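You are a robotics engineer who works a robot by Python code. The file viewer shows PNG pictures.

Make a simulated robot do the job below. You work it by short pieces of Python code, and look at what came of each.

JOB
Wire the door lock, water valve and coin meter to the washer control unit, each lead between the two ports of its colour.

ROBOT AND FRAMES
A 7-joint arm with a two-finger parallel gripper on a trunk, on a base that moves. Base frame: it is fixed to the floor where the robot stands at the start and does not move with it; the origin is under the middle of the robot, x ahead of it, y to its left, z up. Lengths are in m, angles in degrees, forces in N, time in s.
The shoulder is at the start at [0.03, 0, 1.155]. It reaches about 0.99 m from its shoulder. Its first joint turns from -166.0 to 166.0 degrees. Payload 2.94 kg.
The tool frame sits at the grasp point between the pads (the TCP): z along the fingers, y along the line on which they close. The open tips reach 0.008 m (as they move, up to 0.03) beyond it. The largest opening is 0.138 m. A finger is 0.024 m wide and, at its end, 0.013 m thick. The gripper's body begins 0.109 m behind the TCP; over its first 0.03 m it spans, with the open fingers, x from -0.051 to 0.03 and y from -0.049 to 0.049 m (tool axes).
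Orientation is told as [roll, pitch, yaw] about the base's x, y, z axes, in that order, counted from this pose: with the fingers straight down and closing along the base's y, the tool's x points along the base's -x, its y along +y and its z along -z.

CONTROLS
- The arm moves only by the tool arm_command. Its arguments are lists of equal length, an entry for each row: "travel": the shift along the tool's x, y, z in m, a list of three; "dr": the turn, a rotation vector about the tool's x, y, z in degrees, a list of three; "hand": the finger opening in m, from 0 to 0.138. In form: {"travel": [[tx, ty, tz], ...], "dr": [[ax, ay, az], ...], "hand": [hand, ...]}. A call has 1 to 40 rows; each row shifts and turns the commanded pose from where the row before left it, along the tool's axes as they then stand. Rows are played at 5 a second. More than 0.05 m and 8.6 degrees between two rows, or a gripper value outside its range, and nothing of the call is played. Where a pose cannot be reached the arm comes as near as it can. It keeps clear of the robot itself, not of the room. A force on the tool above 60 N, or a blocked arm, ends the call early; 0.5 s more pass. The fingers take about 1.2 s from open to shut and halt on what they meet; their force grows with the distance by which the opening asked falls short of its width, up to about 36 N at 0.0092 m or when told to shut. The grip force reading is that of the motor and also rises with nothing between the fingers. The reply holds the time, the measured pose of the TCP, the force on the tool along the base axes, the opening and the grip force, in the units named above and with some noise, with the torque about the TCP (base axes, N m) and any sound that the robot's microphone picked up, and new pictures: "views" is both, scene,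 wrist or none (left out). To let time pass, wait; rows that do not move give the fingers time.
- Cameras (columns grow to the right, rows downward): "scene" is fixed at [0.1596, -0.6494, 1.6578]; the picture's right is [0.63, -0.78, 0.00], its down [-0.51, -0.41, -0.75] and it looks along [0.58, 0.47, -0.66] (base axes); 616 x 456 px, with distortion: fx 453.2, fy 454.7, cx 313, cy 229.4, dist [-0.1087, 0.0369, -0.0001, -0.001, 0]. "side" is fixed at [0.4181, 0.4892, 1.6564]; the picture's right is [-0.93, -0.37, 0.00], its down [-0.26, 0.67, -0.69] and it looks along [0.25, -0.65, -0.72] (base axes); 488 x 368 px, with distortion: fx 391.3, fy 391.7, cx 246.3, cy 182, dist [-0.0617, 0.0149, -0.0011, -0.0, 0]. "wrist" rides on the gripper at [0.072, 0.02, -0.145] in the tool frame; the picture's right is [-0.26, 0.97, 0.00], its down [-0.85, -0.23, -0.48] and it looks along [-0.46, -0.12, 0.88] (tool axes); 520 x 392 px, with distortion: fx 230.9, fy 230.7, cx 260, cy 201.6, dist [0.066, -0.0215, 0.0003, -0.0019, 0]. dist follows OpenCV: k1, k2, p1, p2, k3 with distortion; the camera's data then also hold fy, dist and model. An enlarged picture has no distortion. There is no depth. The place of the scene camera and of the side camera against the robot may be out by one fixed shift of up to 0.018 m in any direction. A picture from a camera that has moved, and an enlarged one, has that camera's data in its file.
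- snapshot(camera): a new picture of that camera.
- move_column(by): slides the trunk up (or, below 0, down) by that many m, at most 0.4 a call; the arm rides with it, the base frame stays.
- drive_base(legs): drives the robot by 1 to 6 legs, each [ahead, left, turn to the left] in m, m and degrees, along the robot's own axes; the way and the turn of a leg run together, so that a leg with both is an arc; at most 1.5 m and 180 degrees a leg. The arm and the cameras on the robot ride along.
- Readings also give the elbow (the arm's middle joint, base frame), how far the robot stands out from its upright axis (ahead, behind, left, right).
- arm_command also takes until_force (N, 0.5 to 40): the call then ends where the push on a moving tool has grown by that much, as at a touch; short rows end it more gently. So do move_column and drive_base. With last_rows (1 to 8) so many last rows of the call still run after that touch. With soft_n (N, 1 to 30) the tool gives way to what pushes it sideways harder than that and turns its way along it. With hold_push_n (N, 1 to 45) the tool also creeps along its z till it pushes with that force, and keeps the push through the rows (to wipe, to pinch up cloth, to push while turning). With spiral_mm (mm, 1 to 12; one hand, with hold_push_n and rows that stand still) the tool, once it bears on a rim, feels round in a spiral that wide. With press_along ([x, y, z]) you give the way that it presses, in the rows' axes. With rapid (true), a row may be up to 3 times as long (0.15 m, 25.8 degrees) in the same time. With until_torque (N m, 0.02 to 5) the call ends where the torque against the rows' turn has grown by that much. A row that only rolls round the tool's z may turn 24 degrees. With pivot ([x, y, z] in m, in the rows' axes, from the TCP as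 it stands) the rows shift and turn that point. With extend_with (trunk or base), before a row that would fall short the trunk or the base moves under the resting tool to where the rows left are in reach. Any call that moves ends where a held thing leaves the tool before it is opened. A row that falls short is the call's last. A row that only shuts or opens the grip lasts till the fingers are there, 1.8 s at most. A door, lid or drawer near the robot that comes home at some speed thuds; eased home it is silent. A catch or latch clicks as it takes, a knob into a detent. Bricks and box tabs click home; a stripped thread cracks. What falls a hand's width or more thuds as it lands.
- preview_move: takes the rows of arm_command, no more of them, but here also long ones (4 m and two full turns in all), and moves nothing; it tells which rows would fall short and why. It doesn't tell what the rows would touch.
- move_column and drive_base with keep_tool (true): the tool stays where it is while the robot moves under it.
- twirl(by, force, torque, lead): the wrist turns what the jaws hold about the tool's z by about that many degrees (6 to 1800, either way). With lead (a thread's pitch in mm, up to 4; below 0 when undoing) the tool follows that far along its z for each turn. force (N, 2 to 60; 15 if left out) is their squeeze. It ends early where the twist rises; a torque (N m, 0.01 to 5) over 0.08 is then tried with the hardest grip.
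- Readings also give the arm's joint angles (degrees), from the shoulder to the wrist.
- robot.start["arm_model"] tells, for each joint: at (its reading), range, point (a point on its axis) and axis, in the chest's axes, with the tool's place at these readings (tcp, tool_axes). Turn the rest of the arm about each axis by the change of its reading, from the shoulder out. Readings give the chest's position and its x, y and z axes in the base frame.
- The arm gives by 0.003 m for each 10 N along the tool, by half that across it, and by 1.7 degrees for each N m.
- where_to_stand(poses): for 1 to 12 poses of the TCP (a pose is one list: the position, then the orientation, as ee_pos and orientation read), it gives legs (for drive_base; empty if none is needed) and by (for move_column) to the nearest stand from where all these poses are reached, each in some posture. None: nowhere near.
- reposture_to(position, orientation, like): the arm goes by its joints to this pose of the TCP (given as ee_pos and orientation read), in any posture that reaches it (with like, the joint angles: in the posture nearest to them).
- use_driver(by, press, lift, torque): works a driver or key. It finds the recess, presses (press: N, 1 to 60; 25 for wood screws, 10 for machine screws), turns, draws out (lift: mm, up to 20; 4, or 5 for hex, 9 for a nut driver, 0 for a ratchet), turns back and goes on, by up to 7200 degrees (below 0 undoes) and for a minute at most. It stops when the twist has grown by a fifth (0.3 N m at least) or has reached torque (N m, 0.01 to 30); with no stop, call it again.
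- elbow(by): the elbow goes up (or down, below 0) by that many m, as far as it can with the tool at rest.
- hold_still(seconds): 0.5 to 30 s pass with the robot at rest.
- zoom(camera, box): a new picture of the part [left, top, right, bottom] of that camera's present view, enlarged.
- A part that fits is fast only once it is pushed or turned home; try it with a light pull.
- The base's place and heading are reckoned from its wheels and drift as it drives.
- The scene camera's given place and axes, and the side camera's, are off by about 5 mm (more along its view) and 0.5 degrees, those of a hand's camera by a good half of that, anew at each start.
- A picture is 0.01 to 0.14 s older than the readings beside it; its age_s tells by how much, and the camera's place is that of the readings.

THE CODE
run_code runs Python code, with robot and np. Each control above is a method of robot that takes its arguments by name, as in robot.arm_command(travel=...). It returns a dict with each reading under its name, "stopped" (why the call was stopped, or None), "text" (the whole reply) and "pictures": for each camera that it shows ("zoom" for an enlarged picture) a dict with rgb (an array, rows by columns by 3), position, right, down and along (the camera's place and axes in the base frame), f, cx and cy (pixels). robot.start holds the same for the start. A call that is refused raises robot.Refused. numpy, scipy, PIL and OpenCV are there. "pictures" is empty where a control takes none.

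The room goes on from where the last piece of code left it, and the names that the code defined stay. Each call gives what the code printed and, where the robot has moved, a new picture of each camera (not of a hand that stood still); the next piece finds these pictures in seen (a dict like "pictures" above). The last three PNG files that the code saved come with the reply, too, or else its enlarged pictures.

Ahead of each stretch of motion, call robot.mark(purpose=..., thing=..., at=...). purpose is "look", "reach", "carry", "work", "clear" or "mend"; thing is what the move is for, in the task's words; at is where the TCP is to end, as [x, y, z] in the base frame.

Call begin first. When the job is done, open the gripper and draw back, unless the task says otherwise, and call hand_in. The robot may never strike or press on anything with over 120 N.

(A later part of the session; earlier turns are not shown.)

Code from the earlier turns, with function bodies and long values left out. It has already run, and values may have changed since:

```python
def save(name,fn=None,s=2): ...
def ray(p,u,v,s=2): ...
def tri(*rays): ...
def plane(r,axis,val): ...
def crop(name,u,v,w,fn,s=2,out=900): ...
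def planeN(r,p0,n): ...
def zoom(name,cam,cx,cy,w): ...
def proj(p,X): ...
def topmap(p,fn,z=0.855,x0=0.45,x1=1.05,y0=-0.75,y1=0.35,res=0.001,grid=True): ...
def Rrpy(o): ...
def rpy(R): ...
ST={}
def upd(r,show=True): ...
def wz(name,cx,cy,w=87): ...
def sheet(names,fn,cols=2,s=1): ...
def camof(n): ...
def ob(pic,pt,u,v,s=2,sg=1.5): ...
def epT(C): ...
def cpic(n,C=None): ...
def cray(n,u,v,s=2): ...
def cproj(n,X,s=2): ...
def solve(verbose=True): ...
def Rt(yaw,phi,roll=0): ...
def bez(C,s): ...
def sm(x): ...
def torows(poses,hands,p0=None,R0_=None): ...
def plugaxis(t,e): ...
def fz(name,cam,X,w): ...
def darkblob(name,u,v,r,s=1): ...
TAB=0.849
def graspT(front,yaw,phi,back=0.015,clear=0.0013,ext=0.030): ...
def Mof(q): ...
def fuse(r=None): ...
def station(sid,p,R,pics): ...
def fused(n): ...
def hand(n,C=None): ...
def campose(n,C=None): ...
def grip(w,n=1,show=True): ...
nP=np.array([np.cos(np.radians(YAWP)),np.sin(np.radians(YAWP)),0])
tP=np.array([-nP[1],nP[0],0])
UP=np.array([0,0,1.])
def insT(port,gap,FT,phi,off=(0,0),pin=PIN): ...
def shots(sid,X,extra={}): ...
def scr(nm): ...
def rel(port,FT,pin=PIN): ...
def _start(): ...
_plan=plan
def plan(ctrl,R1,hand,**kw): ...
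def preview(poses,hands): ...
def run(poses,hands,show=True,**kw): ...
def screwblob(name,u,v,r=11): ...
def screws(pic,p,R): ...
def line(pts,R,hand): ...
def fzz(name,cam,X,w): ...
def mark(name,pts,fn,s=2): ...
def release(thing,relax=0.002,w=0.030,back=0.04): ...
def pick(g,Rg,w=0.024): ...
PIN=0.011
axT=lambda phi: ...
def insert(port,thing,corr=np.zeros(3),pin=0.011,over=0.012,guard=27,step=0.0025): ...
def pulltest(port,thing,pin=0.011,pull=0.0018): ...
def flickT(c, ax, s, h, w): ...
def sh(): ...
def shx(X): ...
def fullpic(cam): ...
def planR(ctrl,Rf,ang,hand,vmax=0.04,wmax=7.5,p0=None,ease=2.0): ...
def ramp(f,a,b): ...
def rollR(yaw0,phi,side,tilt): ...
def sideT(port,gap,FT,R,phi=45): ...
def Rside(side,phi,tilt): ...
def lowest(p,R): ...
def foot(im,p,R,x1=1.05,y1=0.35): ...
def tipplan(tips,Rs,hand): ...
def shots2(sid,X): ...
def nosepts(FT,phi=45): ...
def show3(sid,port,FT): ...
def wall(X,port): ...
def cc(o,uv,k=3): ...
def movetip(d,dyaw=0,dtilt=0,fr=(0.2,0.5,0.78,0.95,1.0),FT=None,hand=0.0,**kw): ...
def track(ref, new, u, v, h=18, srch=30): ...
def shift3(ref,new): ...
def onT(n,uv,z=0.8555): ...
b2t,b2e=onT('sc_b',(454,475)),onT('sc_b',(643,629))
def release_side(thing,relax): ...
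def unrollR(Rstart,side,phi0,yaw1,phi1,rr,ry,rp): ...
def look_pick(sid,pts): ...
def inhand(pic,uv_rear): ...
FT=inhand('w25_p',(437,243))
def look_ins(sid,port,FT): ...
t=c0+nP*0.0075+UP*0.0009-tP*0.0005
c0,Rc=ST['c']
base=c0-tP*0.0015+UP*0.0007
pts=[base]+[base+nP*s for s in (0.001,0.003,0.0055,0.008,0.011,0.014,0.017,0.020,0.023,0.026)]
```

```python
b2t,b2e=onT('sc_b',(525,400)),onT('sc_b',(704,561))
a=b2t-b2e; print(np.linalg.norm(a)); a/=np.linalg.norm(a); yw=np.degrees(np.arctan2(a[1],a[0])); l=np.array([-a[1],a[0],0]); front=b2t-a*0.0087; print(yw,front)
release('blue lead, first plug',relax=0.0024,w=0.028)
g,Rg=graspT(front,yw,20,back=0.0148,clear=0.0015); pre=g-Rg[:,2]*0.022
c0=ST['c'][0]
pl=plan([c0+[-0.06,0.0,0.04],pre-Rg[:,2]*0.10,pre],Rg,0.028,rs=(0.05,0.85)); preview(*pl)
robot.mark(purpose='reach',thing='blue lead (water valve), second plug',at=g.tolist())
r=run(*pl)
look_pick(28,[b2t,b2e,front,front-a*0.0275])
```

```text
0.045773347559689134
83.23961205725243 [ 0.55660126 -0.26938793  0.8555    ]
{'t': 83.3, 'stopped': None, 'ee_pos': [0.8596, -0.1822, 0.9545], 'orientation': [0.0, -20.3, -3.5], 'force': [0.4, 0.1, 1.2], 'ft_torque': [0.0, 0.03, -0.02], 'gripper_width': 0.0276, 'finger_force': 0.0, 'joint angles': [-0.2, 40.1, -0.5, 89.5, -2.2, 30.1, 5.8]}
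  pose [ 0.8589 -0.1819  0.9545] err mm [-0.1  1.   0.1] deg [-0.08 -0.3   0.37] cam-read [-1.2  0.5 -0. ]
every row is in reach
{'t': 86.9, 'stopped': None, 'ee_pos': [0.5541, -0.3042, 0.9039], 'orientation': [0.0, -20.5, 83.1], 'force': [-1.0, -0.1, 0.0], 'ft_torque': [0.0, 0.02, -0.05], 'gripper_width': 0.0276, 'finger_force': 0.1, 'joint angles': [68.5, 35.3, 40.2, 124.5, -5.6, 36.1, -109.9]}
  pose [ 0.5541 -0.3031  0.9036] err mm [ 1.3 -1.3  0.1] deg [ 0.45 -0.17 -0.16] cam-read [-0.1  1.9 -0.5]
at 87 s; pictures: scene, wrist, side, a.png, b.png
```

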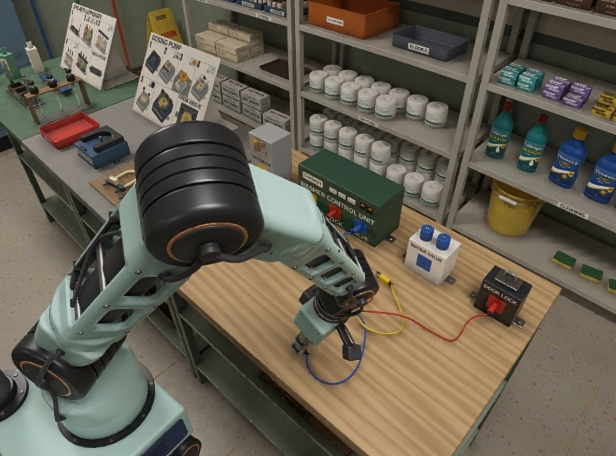

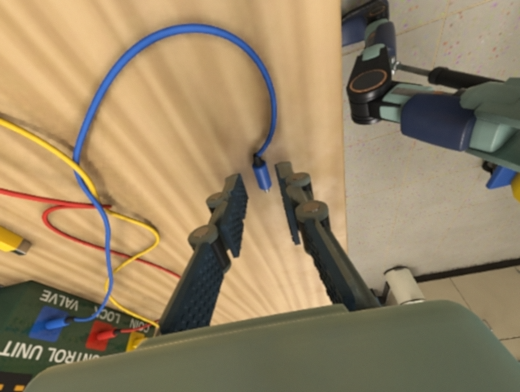

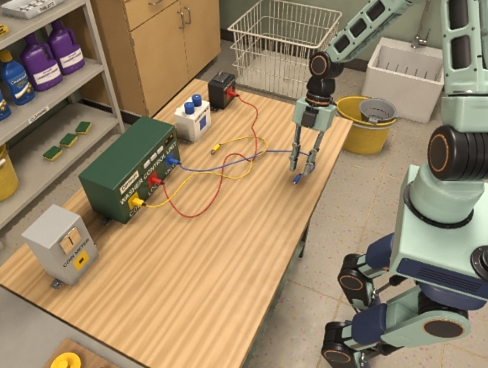

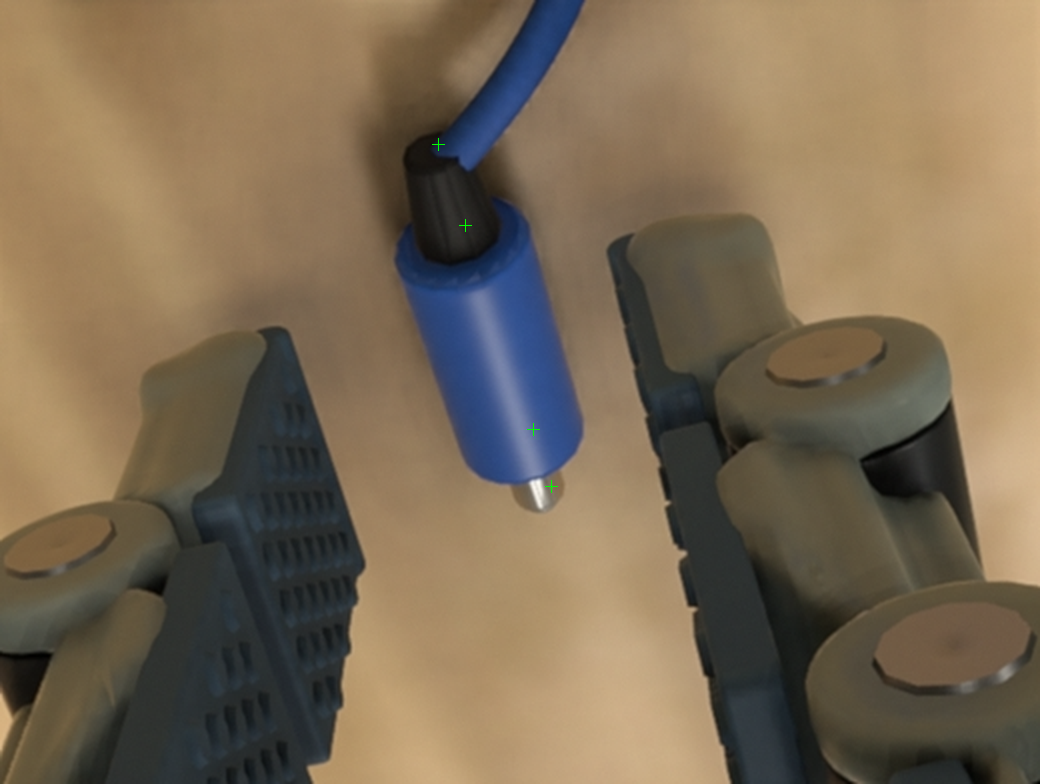

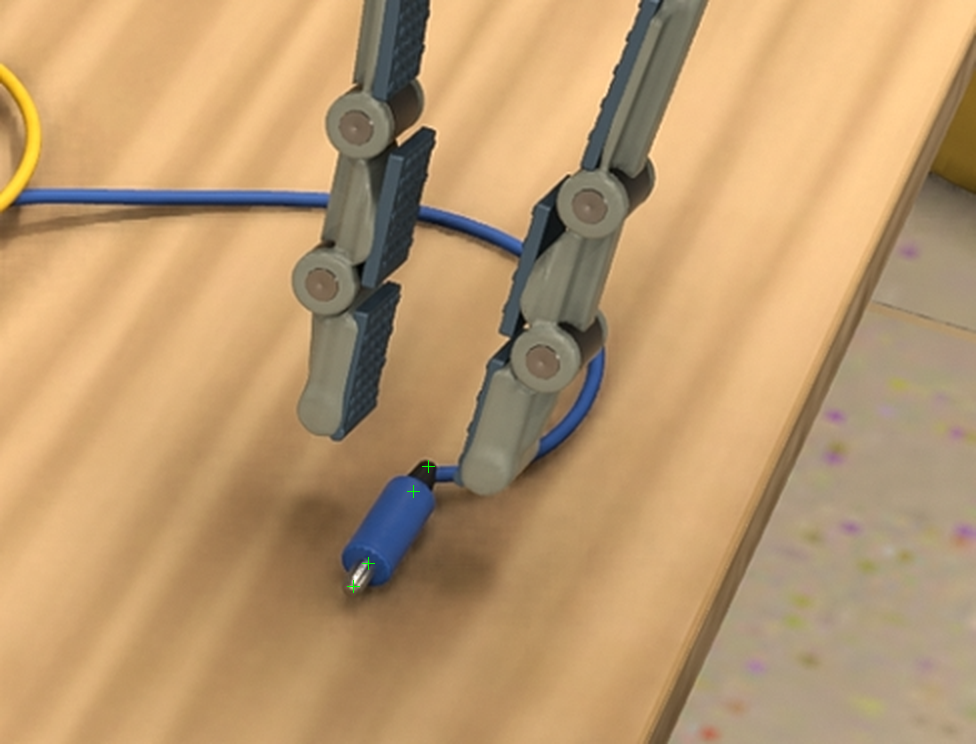

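```python
r=pick(g+l*0.0005,Rg,w=0.023)
wz('w29_p',265,185,90); fz('sd_g29','side',ST['p'],82); station(29,ST['p'],ST['R'],['w29_p','sd_g29']); save('w29_p','a.png'); save('sd_g29','b.png')
print(ST['R'].T@(front-ST['p']))
```

```text
{'t': 88.8, 'stopped': None, 'ee_pos': [0.5535, -0.2948, 0.8831], 'orientation': [-0.4, -20.3, 83.7], 'force': [1.1, 0.3, -0.8], 'ft_torque': [0.02, 0.01, -0.01], 'gripper_width': 0.0131, 'finger_force': 36.0, 'joint angles': [66.1, 37.5, 38.3, 125.5, -7.3, 32.3, -108.8]}
  pose [ 0.5544 -0.295   0.8828] err mm [ 1.2 -0.8  0. ] deg [ 0.15 -0.4   0.26] cam-read [ 1.4 -0.4 -0.5]
  >> ['mean force: [0.2, 0.0, -0.36]']
[-0.01472934  0.00085385  0.03451628]
at 89 s; pictures: scene, wrist, side, a.png, b.png
```

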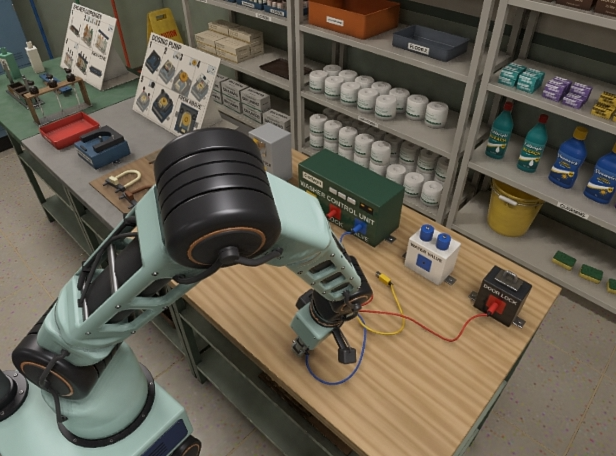

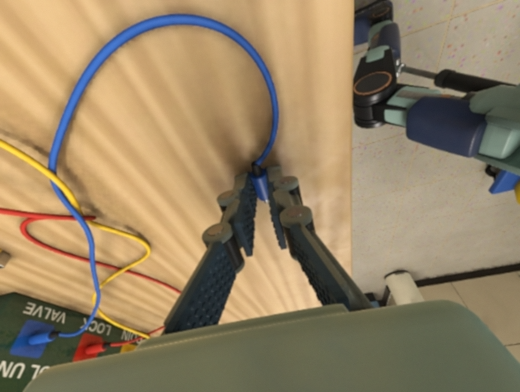

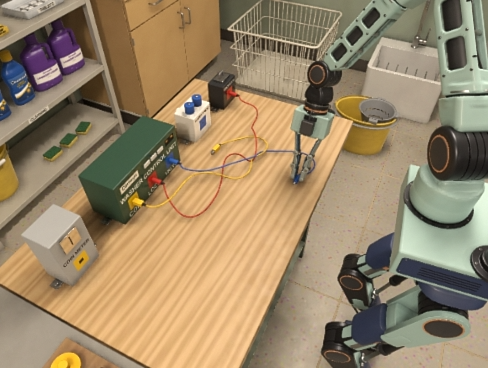

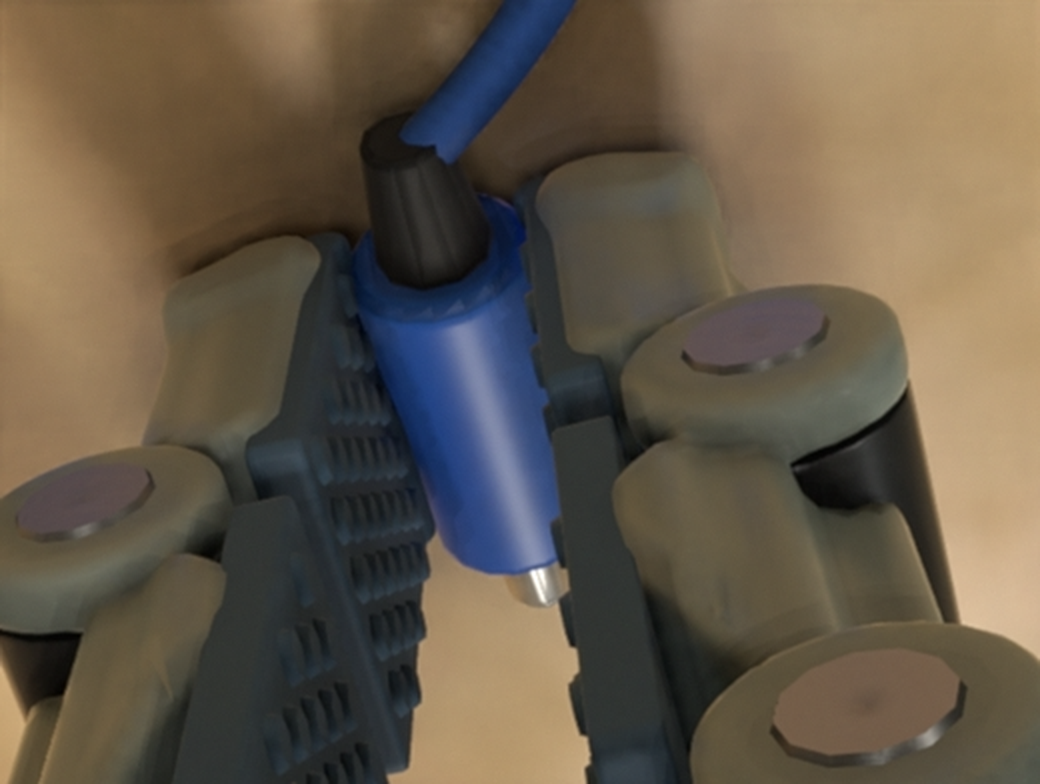

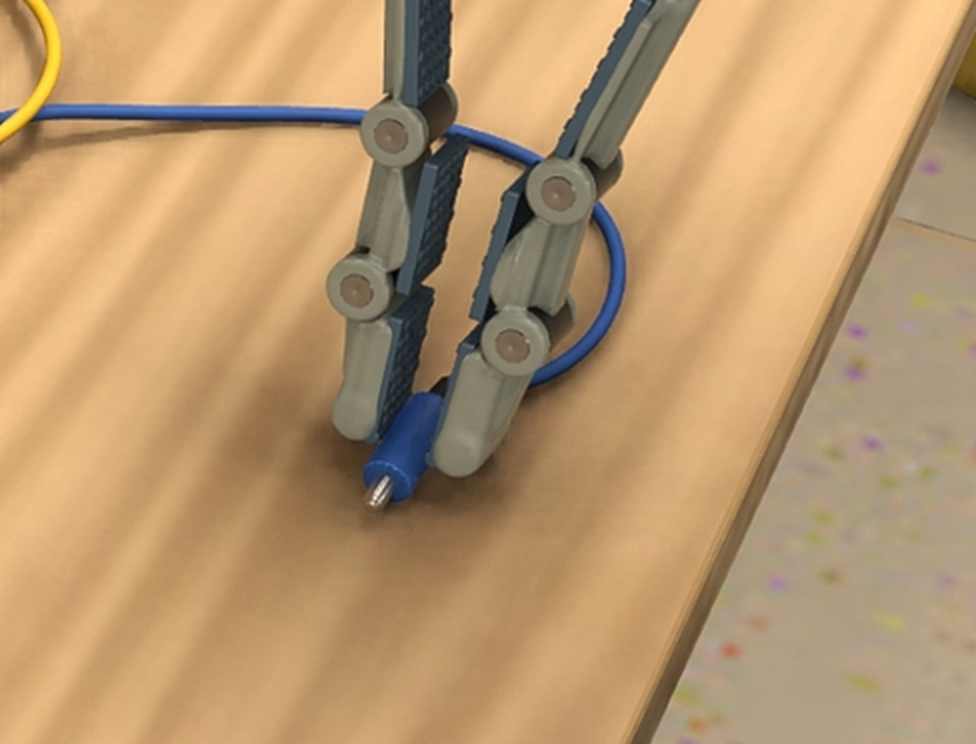

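```python
FT=inhand('w29_p',(439,244)); PHI=20.3; print(FT)
q,Ri=insT('valve',0.005,FT,PHI,pin=PIN); c0=ST['c'][0]; q1=q-nP*0.008
pl=plan([c0+[0,-0.01,0.09],[0.66,-0.49,0.96],q1-nP*0.07-tP*0.035+UP*0.01,q1],Ri,0.0,rs=(0.06,0.8),vmax=0.034)
pl=(pl[0]+[(q-nP*0.004,Ri),(q-nP*0.0012,Ri),(q,Ri)],pl[1]+[0.0]*3)
print(np.array([p for p,_ in pl[0]])[::2].round(3)); preview(*pl)
robot.mark(purpose='carry',thing='blue lead, second plug, to the water valve port',at=q.tolist())
r=run(*pl); rel('valve',FT,PIN)
look_ins(30,'valve',FT)
```

```text
[-0.01500128  0.          0.03461767]
[[ 0.554 -0.296  0.891]
 [ 0.572 -0.327  0.93 ]
 [ 0.601 -0.36   0.944]
 [ 0.631 -0.384  0.949]
 [ 0.664 -0.401  0.949]
 [ 0.703 -0.411  0.945]
 [ 0.752 -0.408  0.937]
 [ 0.813 -0.386  0.926]
 [ 0.843 -0.372  0.921]
 [ 0.85  -0.373  0.921]]
every row is in reach
{'t': 93.1, 'stopped': None, 'ee_pos': [0.8514, -0.3733, 0.9204], 'orientation': [0.0, -20.7, -3.8], 'force': [0.7, 0.2, -0.2], 'ft_torque': [-0.01, -0.01, -0.01], 'gripper_width': 0.0131, 'finger_force': 35.6, 'joint angles': [21.4, 46.3, 2.7, 84.5, 7.0, 29.4, -21.0]}
  pose [ 0.8504 -0.3738  0.9208] err mm [-0.7 -1.   0.1] deg [ 0.16 -0.28  0.15] cam-read [-1.7 -0.9  0.7]
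tip vs port mm: along -5.5 left -0.9 up 0.2  axis yaw 0.15 pitch 0.27 roll 0.20
at 94 s; pictures: scene, wrist, side, a.png, b.png, c.png
```

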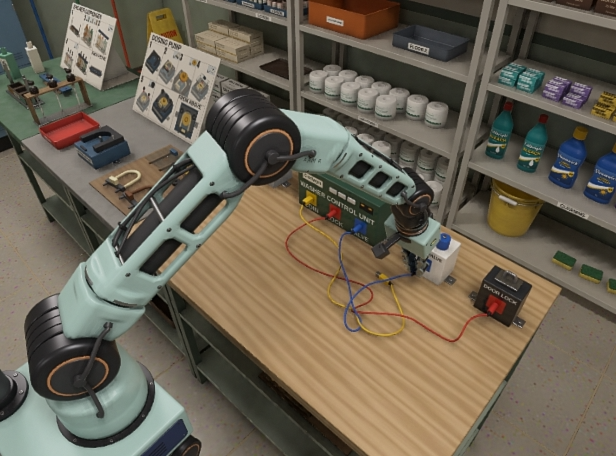

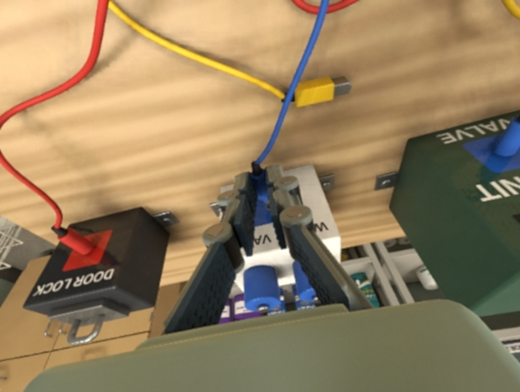

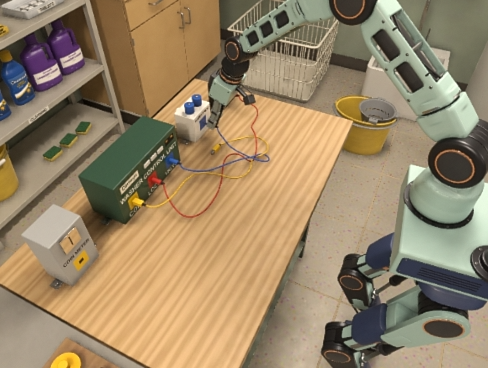

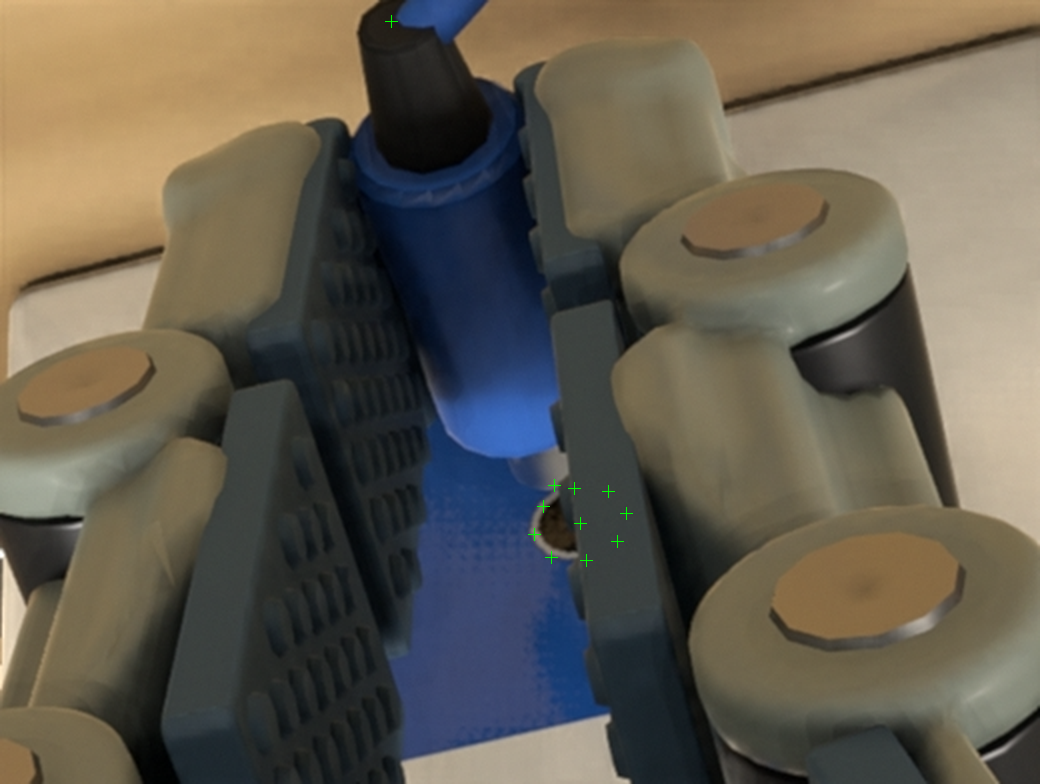

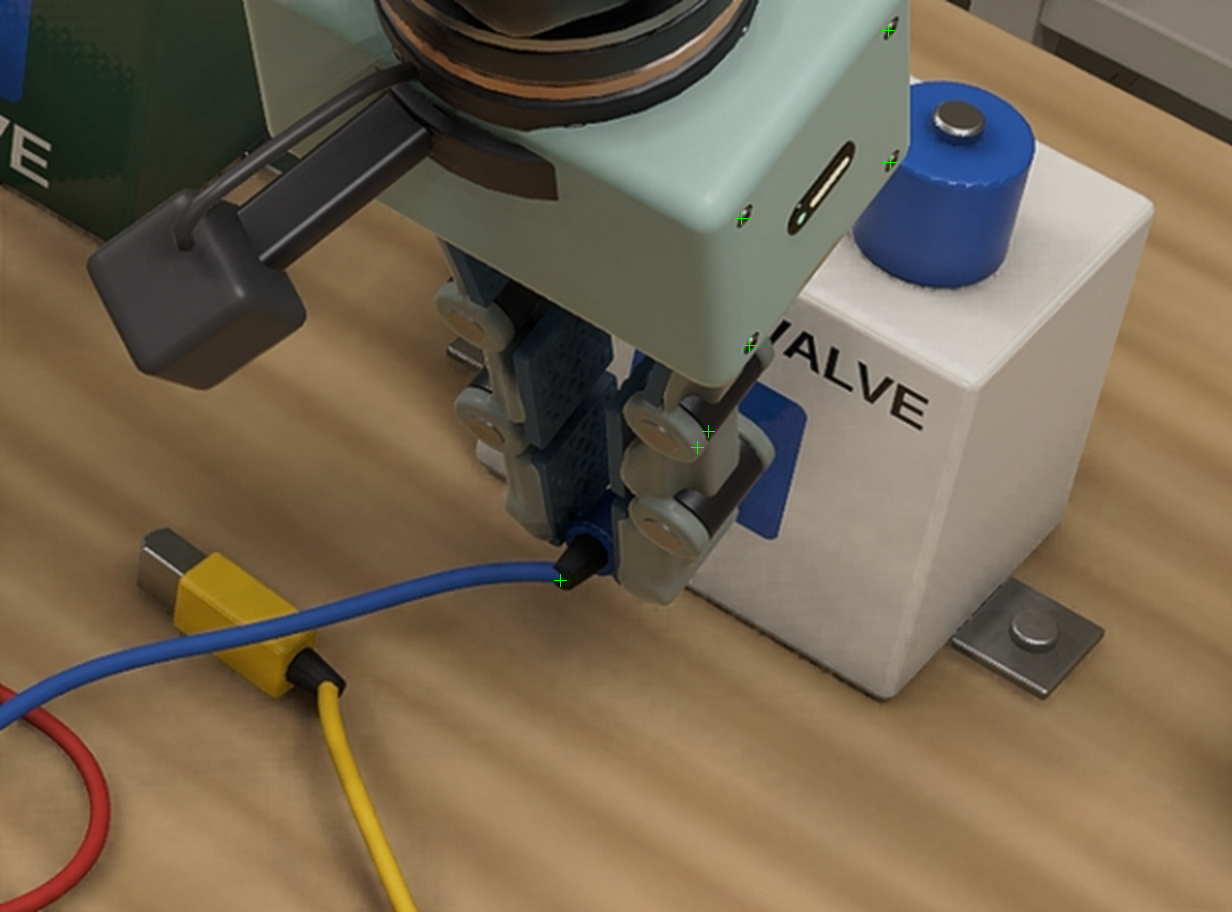

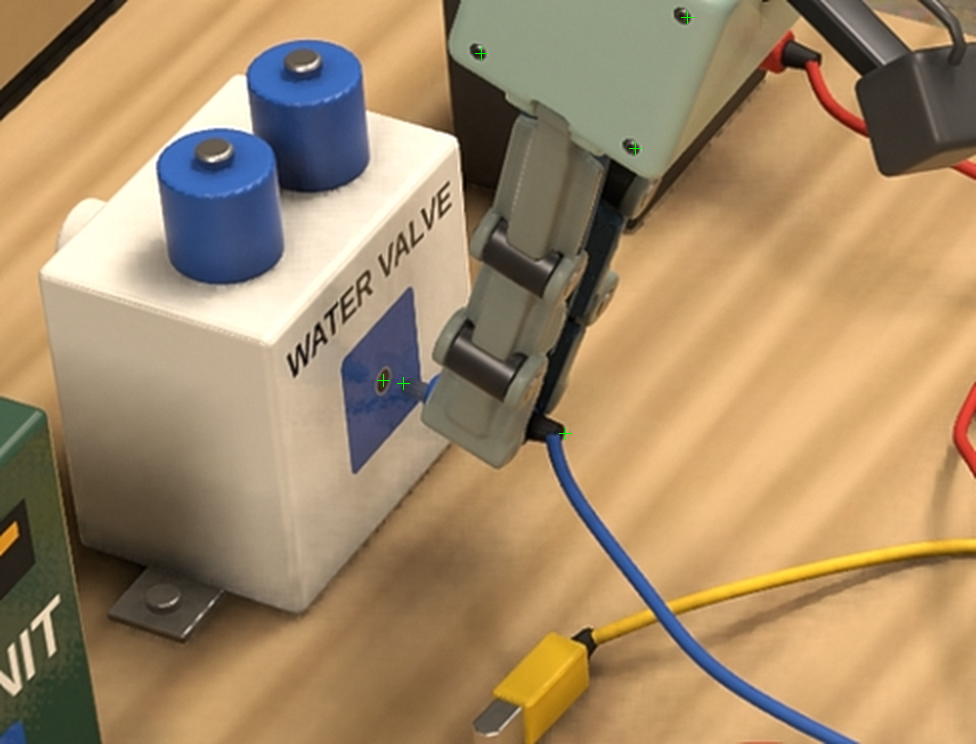

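```python
c0,Rc=ST['c']; base=c0+tP*0.0011-UP*0.0003
pts=[base+nP*s for s in (0.0008,0.0025,0.0045,0.007,0.010,0.013,0.016,0.019,0.022,0.025,0.0275)]
robot.mark(purpose='work',thing='blue lead, second plug, into the water valve port',at=(base+nP*0.016).tolist())
r=run(*line(pts,Rc,0.0),until_force=28); d=rel('valve',FT,PIN)
if d@nP>0.009 and not r['stopped']: r,d=pulltest('valve','blue lead, second plug',pull=0.003)
```

```text
{'t': 96.0, 'stopped': None, 'ee_pos': [0.8676, -0.3745, 0.9209], 'orientation': [0.4, -18.9, -4.1], 'force': [-20.3, -0.5, 4.9], 'ft_torque': [-0.02, 0.48, 0.0], 'gripper_width': 0.0131, 'finger_force': 36.2, 'joint angles': [20.1, 49.8, 1.7, 77.3, 6.5, 35.0, -19.2]}
  pose [ 0.8678 -0.3744  0.9208] err mm [-10.8  -0.7   0.4] deg [ 0.46  1.31 -0.08] cam-read [ 0.3  0.2 -0.1]
  >> ['heard: snap']
tip vs port mm: along 11.1 left -0.3 up -0.8  axis yaw -0.07 pitch -1.34 roll 0.38
{'t': 97.3, 'stopped': None, 'ee_pos': [0.8666, -0.3739, 0.9206], 'orientation': [0.4, -20.6, -3.9], 'force': [3.5, -1.9, -2.1], 'ft_torque': [-0.07, -0.05, -0.06], 'gripper_width': 0.0131, 'finger_force': 35.4, 'joint angles': [20.8, 48.3, 2.4, 80.5, 6.9, 31.5, -20.1]}
  pose [ 0.8662 -0.3738  0.9211] err mm [ 2.  -1.2  0.7] deg [ 0.29 -0.3   0.02] cam-read [-0.7  0.1  0.9]
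  >> ['mean force: [3.35, -2.15, -1.39]']
tip vs port mm: along 10.3 left 0.2 up 0.6  axis yaw 0.02 pitch 0.28 roll 0.33
at 97 s; pictures: scene, wrist, side
```

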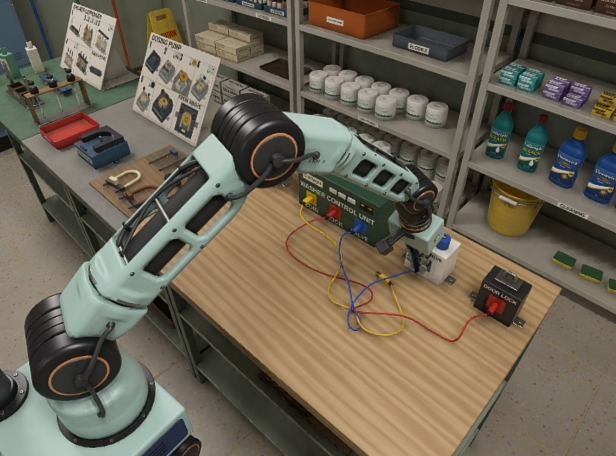

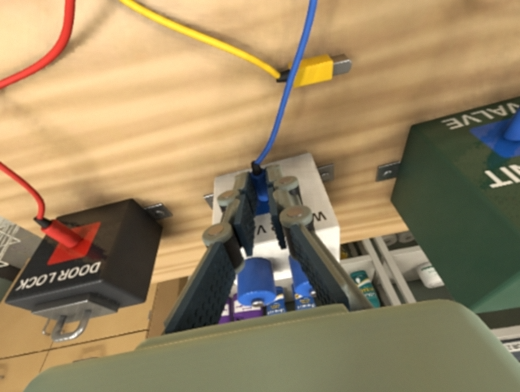

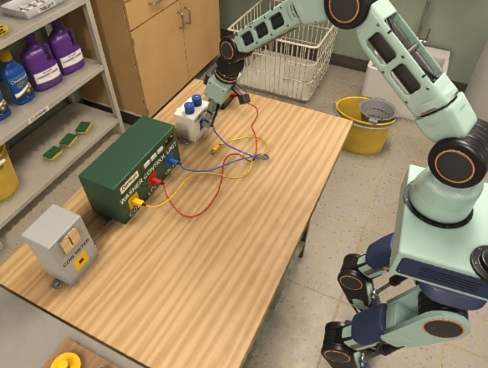

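```python
Xy=np.array([0.815,-0.315,0.86])
fzz('sc_y','scene',Xy+[-0.02,-0.01,0],103); fzz('sd_y','side',Xy+[-0.02,-0.01,0],82); wz('w31_y',300,75,130); station(31,ST['p'],ST['R'],['w31_y'])
save('sc_y','a.png');save('sd_y','b.png');save('w31_y','c.png')
```

```text
at 97 s; pictures: a.png, b.png, c.png
```

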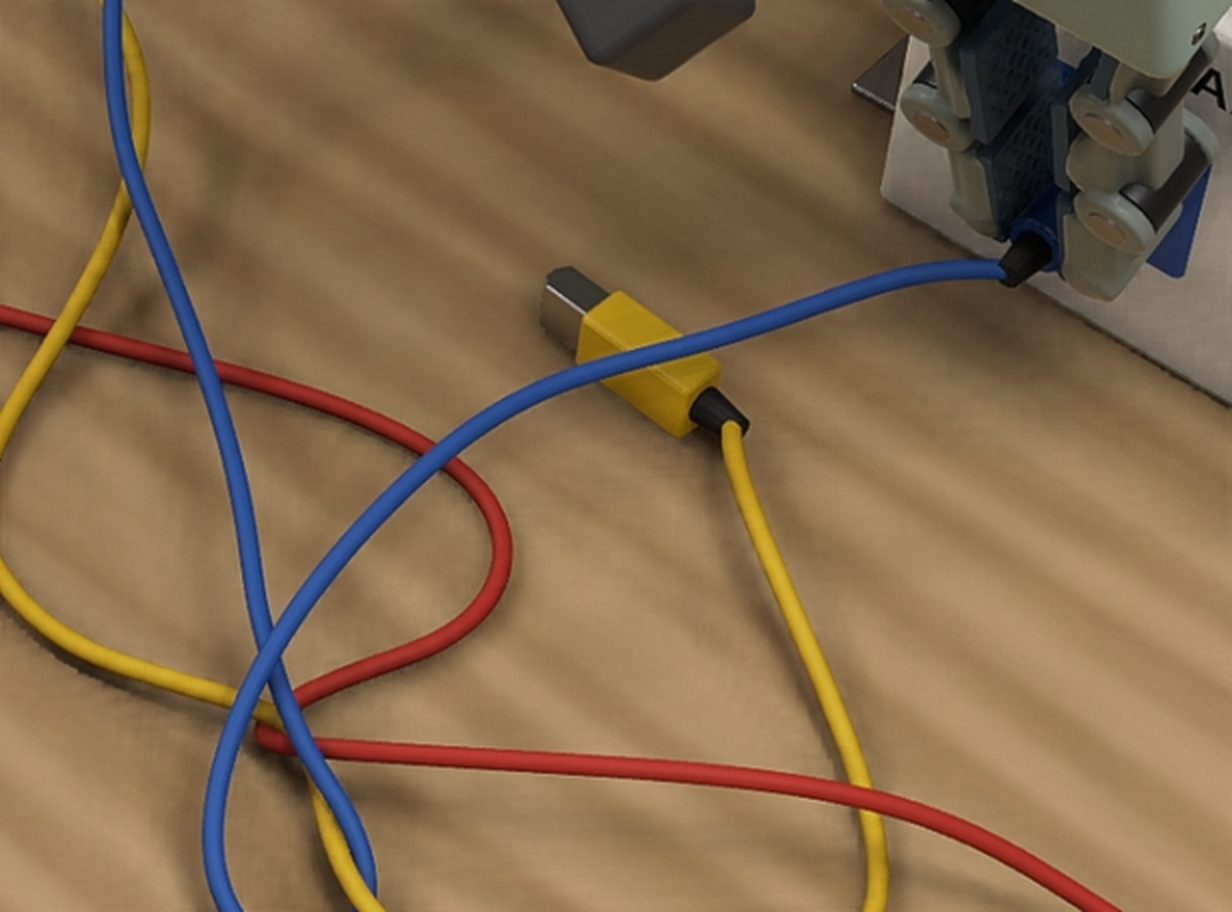

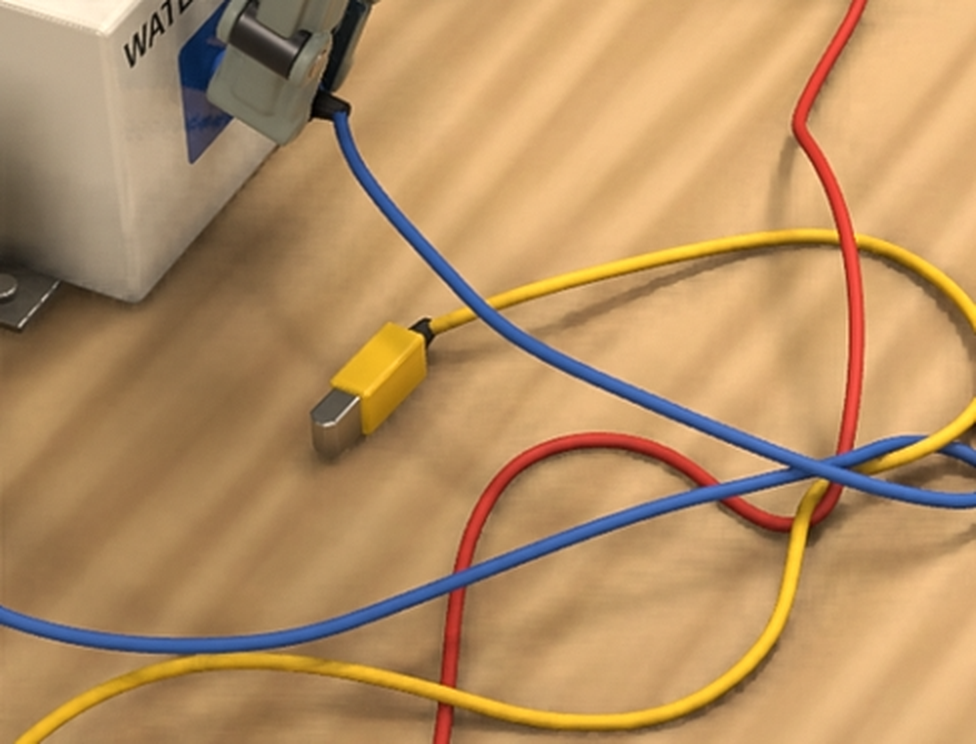

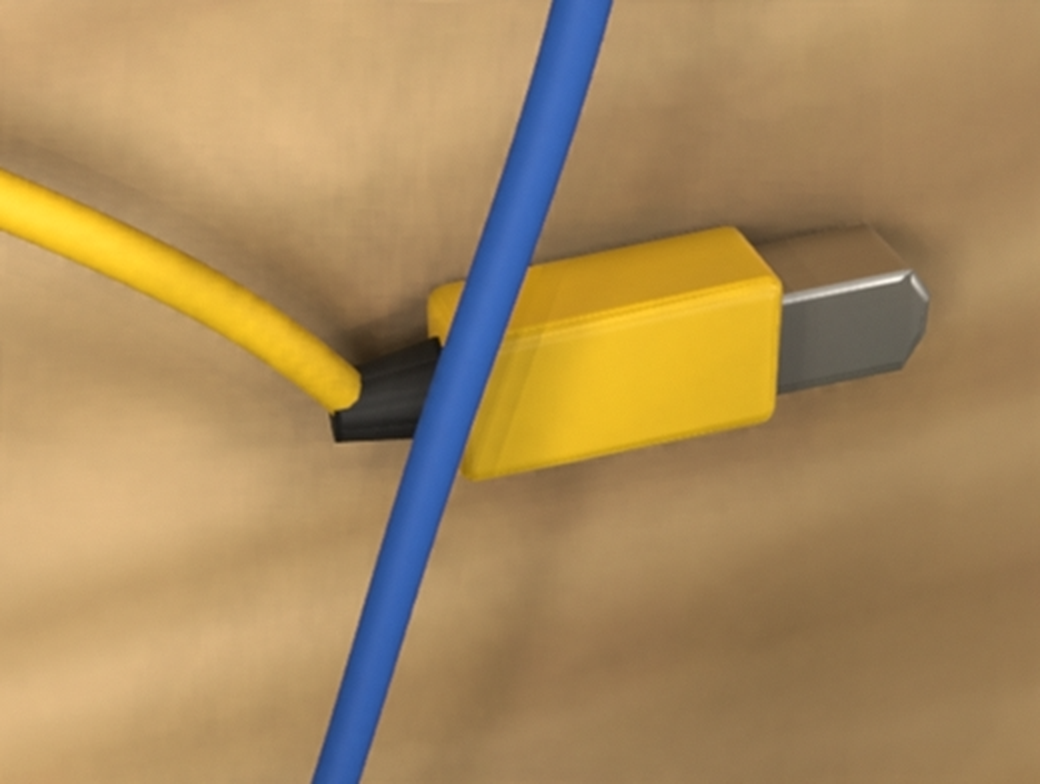

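```python
C={k:tri(cray('sc_y',*u),cray('sd_y',*v)) for k,(u,v) in dict(tfl=((583,317),(364,397)),tfr=((620,292),(333,385)),trl=((686,392),(425,337)),trr=((720,362),(389,322))).items()}
for k,(X,e) in C.items(): print(k,X.round(4),round(e[0]*2e3,2))
W={k:plane(cray('w31_y',*u),2,TAB+0.0139) for k,u in dict(tfl=(778,282),tfr=(771,419),trr=(466,477)).items()}
for k,X in W.items(): print('w',k,X.round(4))
aa=C['tfl'][0]+C['tfr'][0]-C['trl'][0]-C['trr'][0]; aw=W['tfr']-W['trr']
print(np.degrees(np.arctan2(aa[1],aa[0])),np.degrees(np.arctan2(aw[1],aw[0])))
yw4=np.degrees(np.arctan2(aa[1],aa[0])+np.arctan2(aw[1],aw[0]))/2; a4=np.array([np.cos(np.radians(yw4)),np.sin(np.radians(yw4)),0]); l4=np.array([-a4[1],a4[0],0])
front4=(C['tfl'][0]+C['tfr'][0]+W['tfl']+W['tfr'])/4+a4*0.0003; front4[2]=TAB+0.0072; print(yw4,front4)
def curve3(n1,p1,n2,p2):
    p2=np.array(p2,float); t=np.linspace(0,len(p2)-1,300); d=np.stack([np.interp(t,np.arange(len(p2)),p2[:,i]) for i in(0,1)],1); R2=[cray(n2,*x) for x in d]; out=[]
    for u in p1:
        r1=cray(n1,*u); s=[tri(r1,x) for x in R2]; i=int(np.argmin([x[1][0] for x in s])); out.append(s[i][0])
    return np.array(out)
BL=curve3('sc_y',[(1004,268),(940,272),(880,286),(800,311),(720,336),(640,357),(570,378),(500,412),(440,456),(380,512)],'sd_y',[(342,118),(360,170),(400,222),(450,277),(490,314),(540,350),(600,380),(680,413),(760,445),(820,468)])
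for X in BL: print(X.round(3),np.round([(X-front4)@a4*1e3,(X-front4)@l4*1e3,(X[2]-TAB)*1e3],1))
```

```text
tfl [ 0.8199 -0.3024  0.8623] 0.15
tfr [ 0.83   -0.3044  0.862 ] 0.85
trl [ 0.815  -0.3292  0.8627] 0.43
trr [ 0.8257 -0.3305  0.8633] 0.16
w tfl [ 0.8197 -0.3023  0.8629]
w tfr [ 0.8307 -0.3039  0.8629]
w trr [ 0.8261 -0.3306  0.8629]
80.1331961871659 80.14111233677033
80.1371542619681 [ 0.8251337  -0.30295947  0.8562    ]
[ 0.856 -0.372  0.892] [-62.2 -42.6  42.7]
[ 0.849 -0.362  0.891] [-54.3 -33.7  42.2]
[ 0.841 -0.354  0.888] [-47.6 -24.4  39.4]
[ 0.828 -0.344  0.886] [-40.3  -9.6  36.8]
[ 0.814 -0.335  0.884] [-33.6   5.7  35.3]
[ 0.8   -0.326  0.884] [-26.9  21.1  34.9]
[ 0.786 -0.318  0.884] [-21.8  35.5  35. ]
[ 0.771 -0.312  0.883] [-18.6  51.4  34.4]
[ 0.755 -0.309  0.882] [-18.2  67.5  33.3]
[ 0.738 -0.308  0.881] [-19.6  85.1  31.8]
at 97 s; pictures: none, as the robot has not moved
```

```python
fzz('sc_k','scene',np.array([0.70,-0.34,0.86]),103); save('sc_k','a.png')
fzz('sd_k','side',np.array([0.70,-0.34,0.86]),82); save('sd_k','b.png')
```

```text
at 97 s; pictures: a.png, b.png
```

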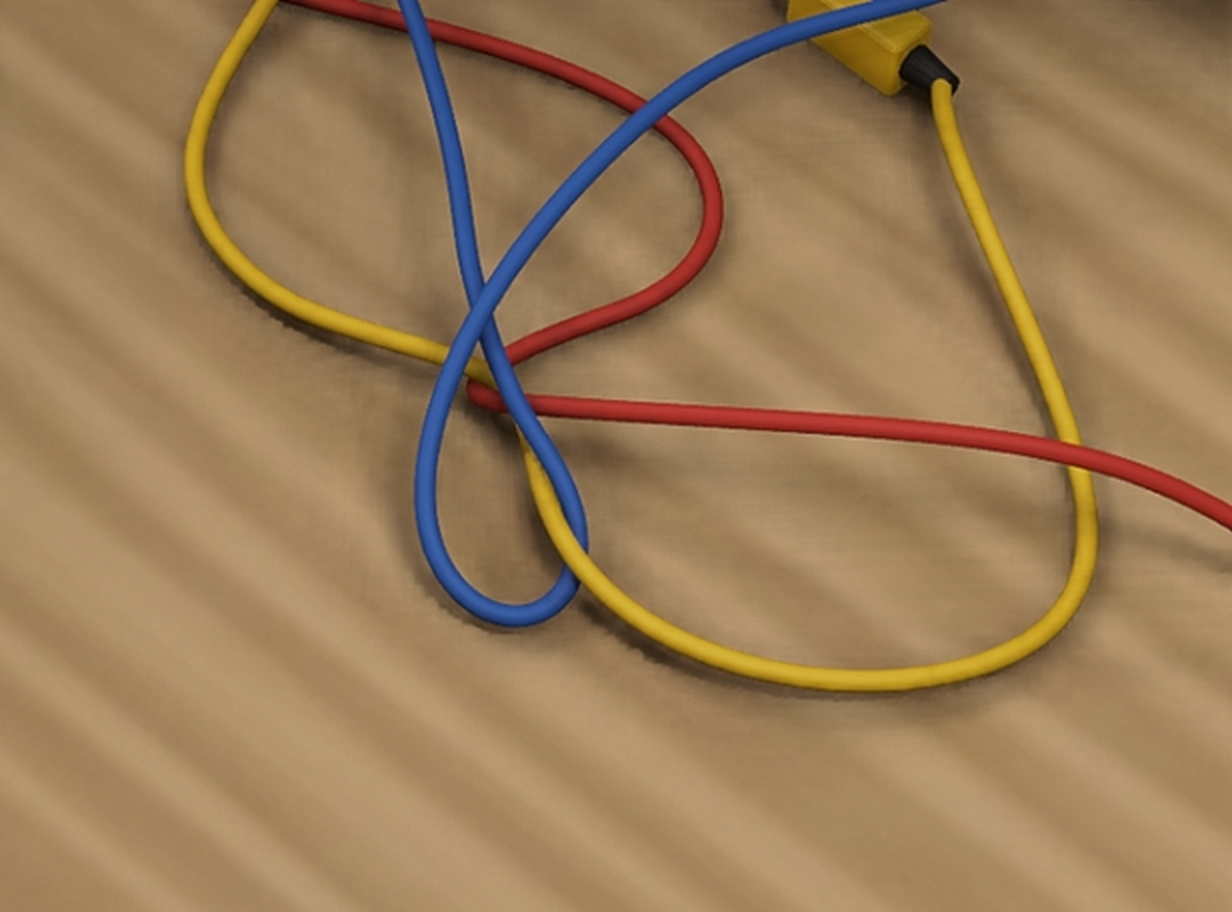

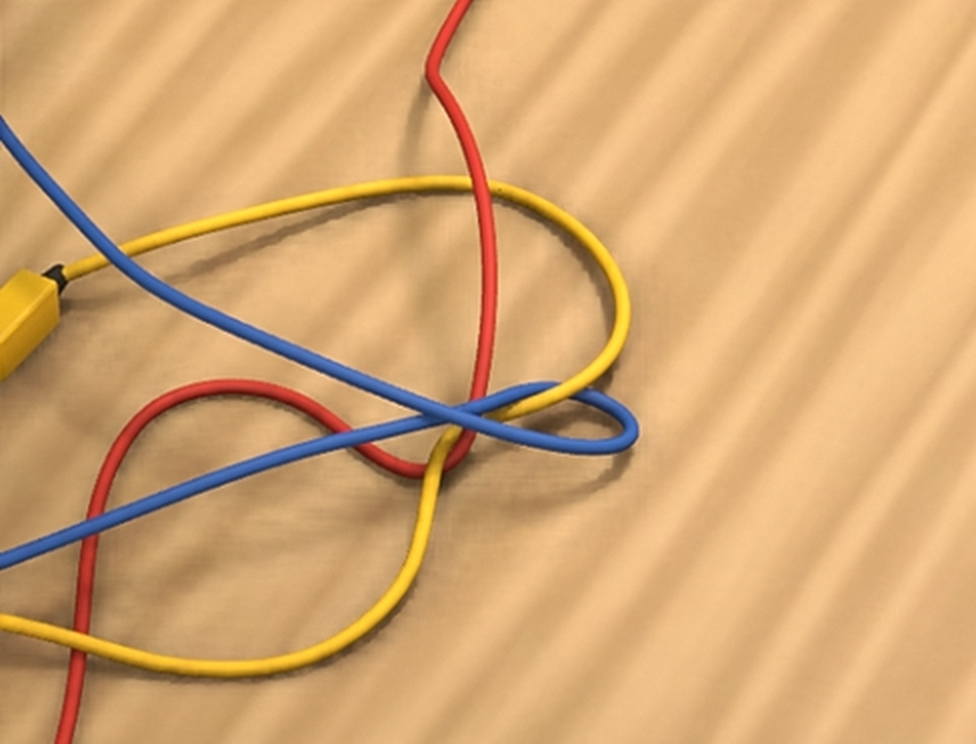

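```python
release('blue lead, second plug',relax=0.0018,w=0.026)
g,Rg=graspT(front4,yw4,45,back=0.0122,clear=0.002); tg=g+Rg[:,2]*0.030
c0,Rc=ST['c']; t0_=c0+Rc[:,2]*0.030; tpre=tg+a4*0.020+UP*0.028
ps,hs=_plan([t0_+[-0.025,0.03,0.015],tpre+a4*0.012+UP*0.04,tpre],Rg,0.024,p0=t0_,Ra=Rc,rs=(0,0.85))
pl=([(p-R[:,2]*0.030,R) for p,R in ps],hs)
def mind(p,R,pts,w=0.024):
    L=(pts-p)@R; best=1
    for x,y,z in L:
        dx=max(abs(x)-0.017,0); dy=max(abs(y)-(w/2+0.02),0); dz=max(z-0.030,0,-0.109-z); best=min(best,np.sqrt(dx*dx+dy*dy+dz*dz))
    return best
print(len(pl[0]),[round(mind(*x,BL)*1e3) for x in pl[0]]); preview(*pl)
robot.mark(purpose='reach',thing='yellow lead (coin meter), second plug',at=g.tolist())
r=run(*pl)
box=[front4-a4*i*0.0275+l4*j*0.0054+UP*0.0067 for i in(0,1) for j in(-1,1)]
look_pick(32,box)
```

```text
{'t': 99.0, 'stopped': None, 'ee_pos': [0.8441, -0.3719, 0.9536], 'orientation': [0.3, -20.7, -3.9], 'force': [-0.3, -0.6, -1.1], 'ft_torque': [-0.02, 0.01, -0.02], 'gripper_width': 0.0257, 'finger_force': 0.1, 'joint angles': [21.5, 42.2, 2.7, 85.9, 7.0, 32.1, -20.4]}
  pose [ 0.8441 -0.371   0.9538] err mm [-0.5  0.2 -0.4] deg [ 0.26 -0.39  0.01] cam-read [-0.   1.5  0.3]
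15 [32, 36, 38, 38, 37, 34, 32, 30, 29, 31, 32, 28, 24, 15, 7]
every row is in reach
{'t': 102.4, 'stopped': None, 'ee_pos': [0.8223, -0.3156, 0.9095], 'orientation': [-0.2, -45.2, 80.4], 'force': [0.1, 0.5, 0.5], 'ft_torque': [0.01, -0.01, 0.02], 'gripper_width': 0.0241, 'finger_force': 0.0, 'joint angles': [49.1, 74.8, 44.8, 55.3, -0.2, 72.4, -107.4]}
  pose [ 0.8224 -0.3167  0.909 ] err mm [-0.5 -0.5  0.3] deg [ 0.13 -0.19  0.02] cam-read [ 0.1 -1.9 -0.8]
at 102 s; pictures: scene, wrist, side, a.png, b.png
```

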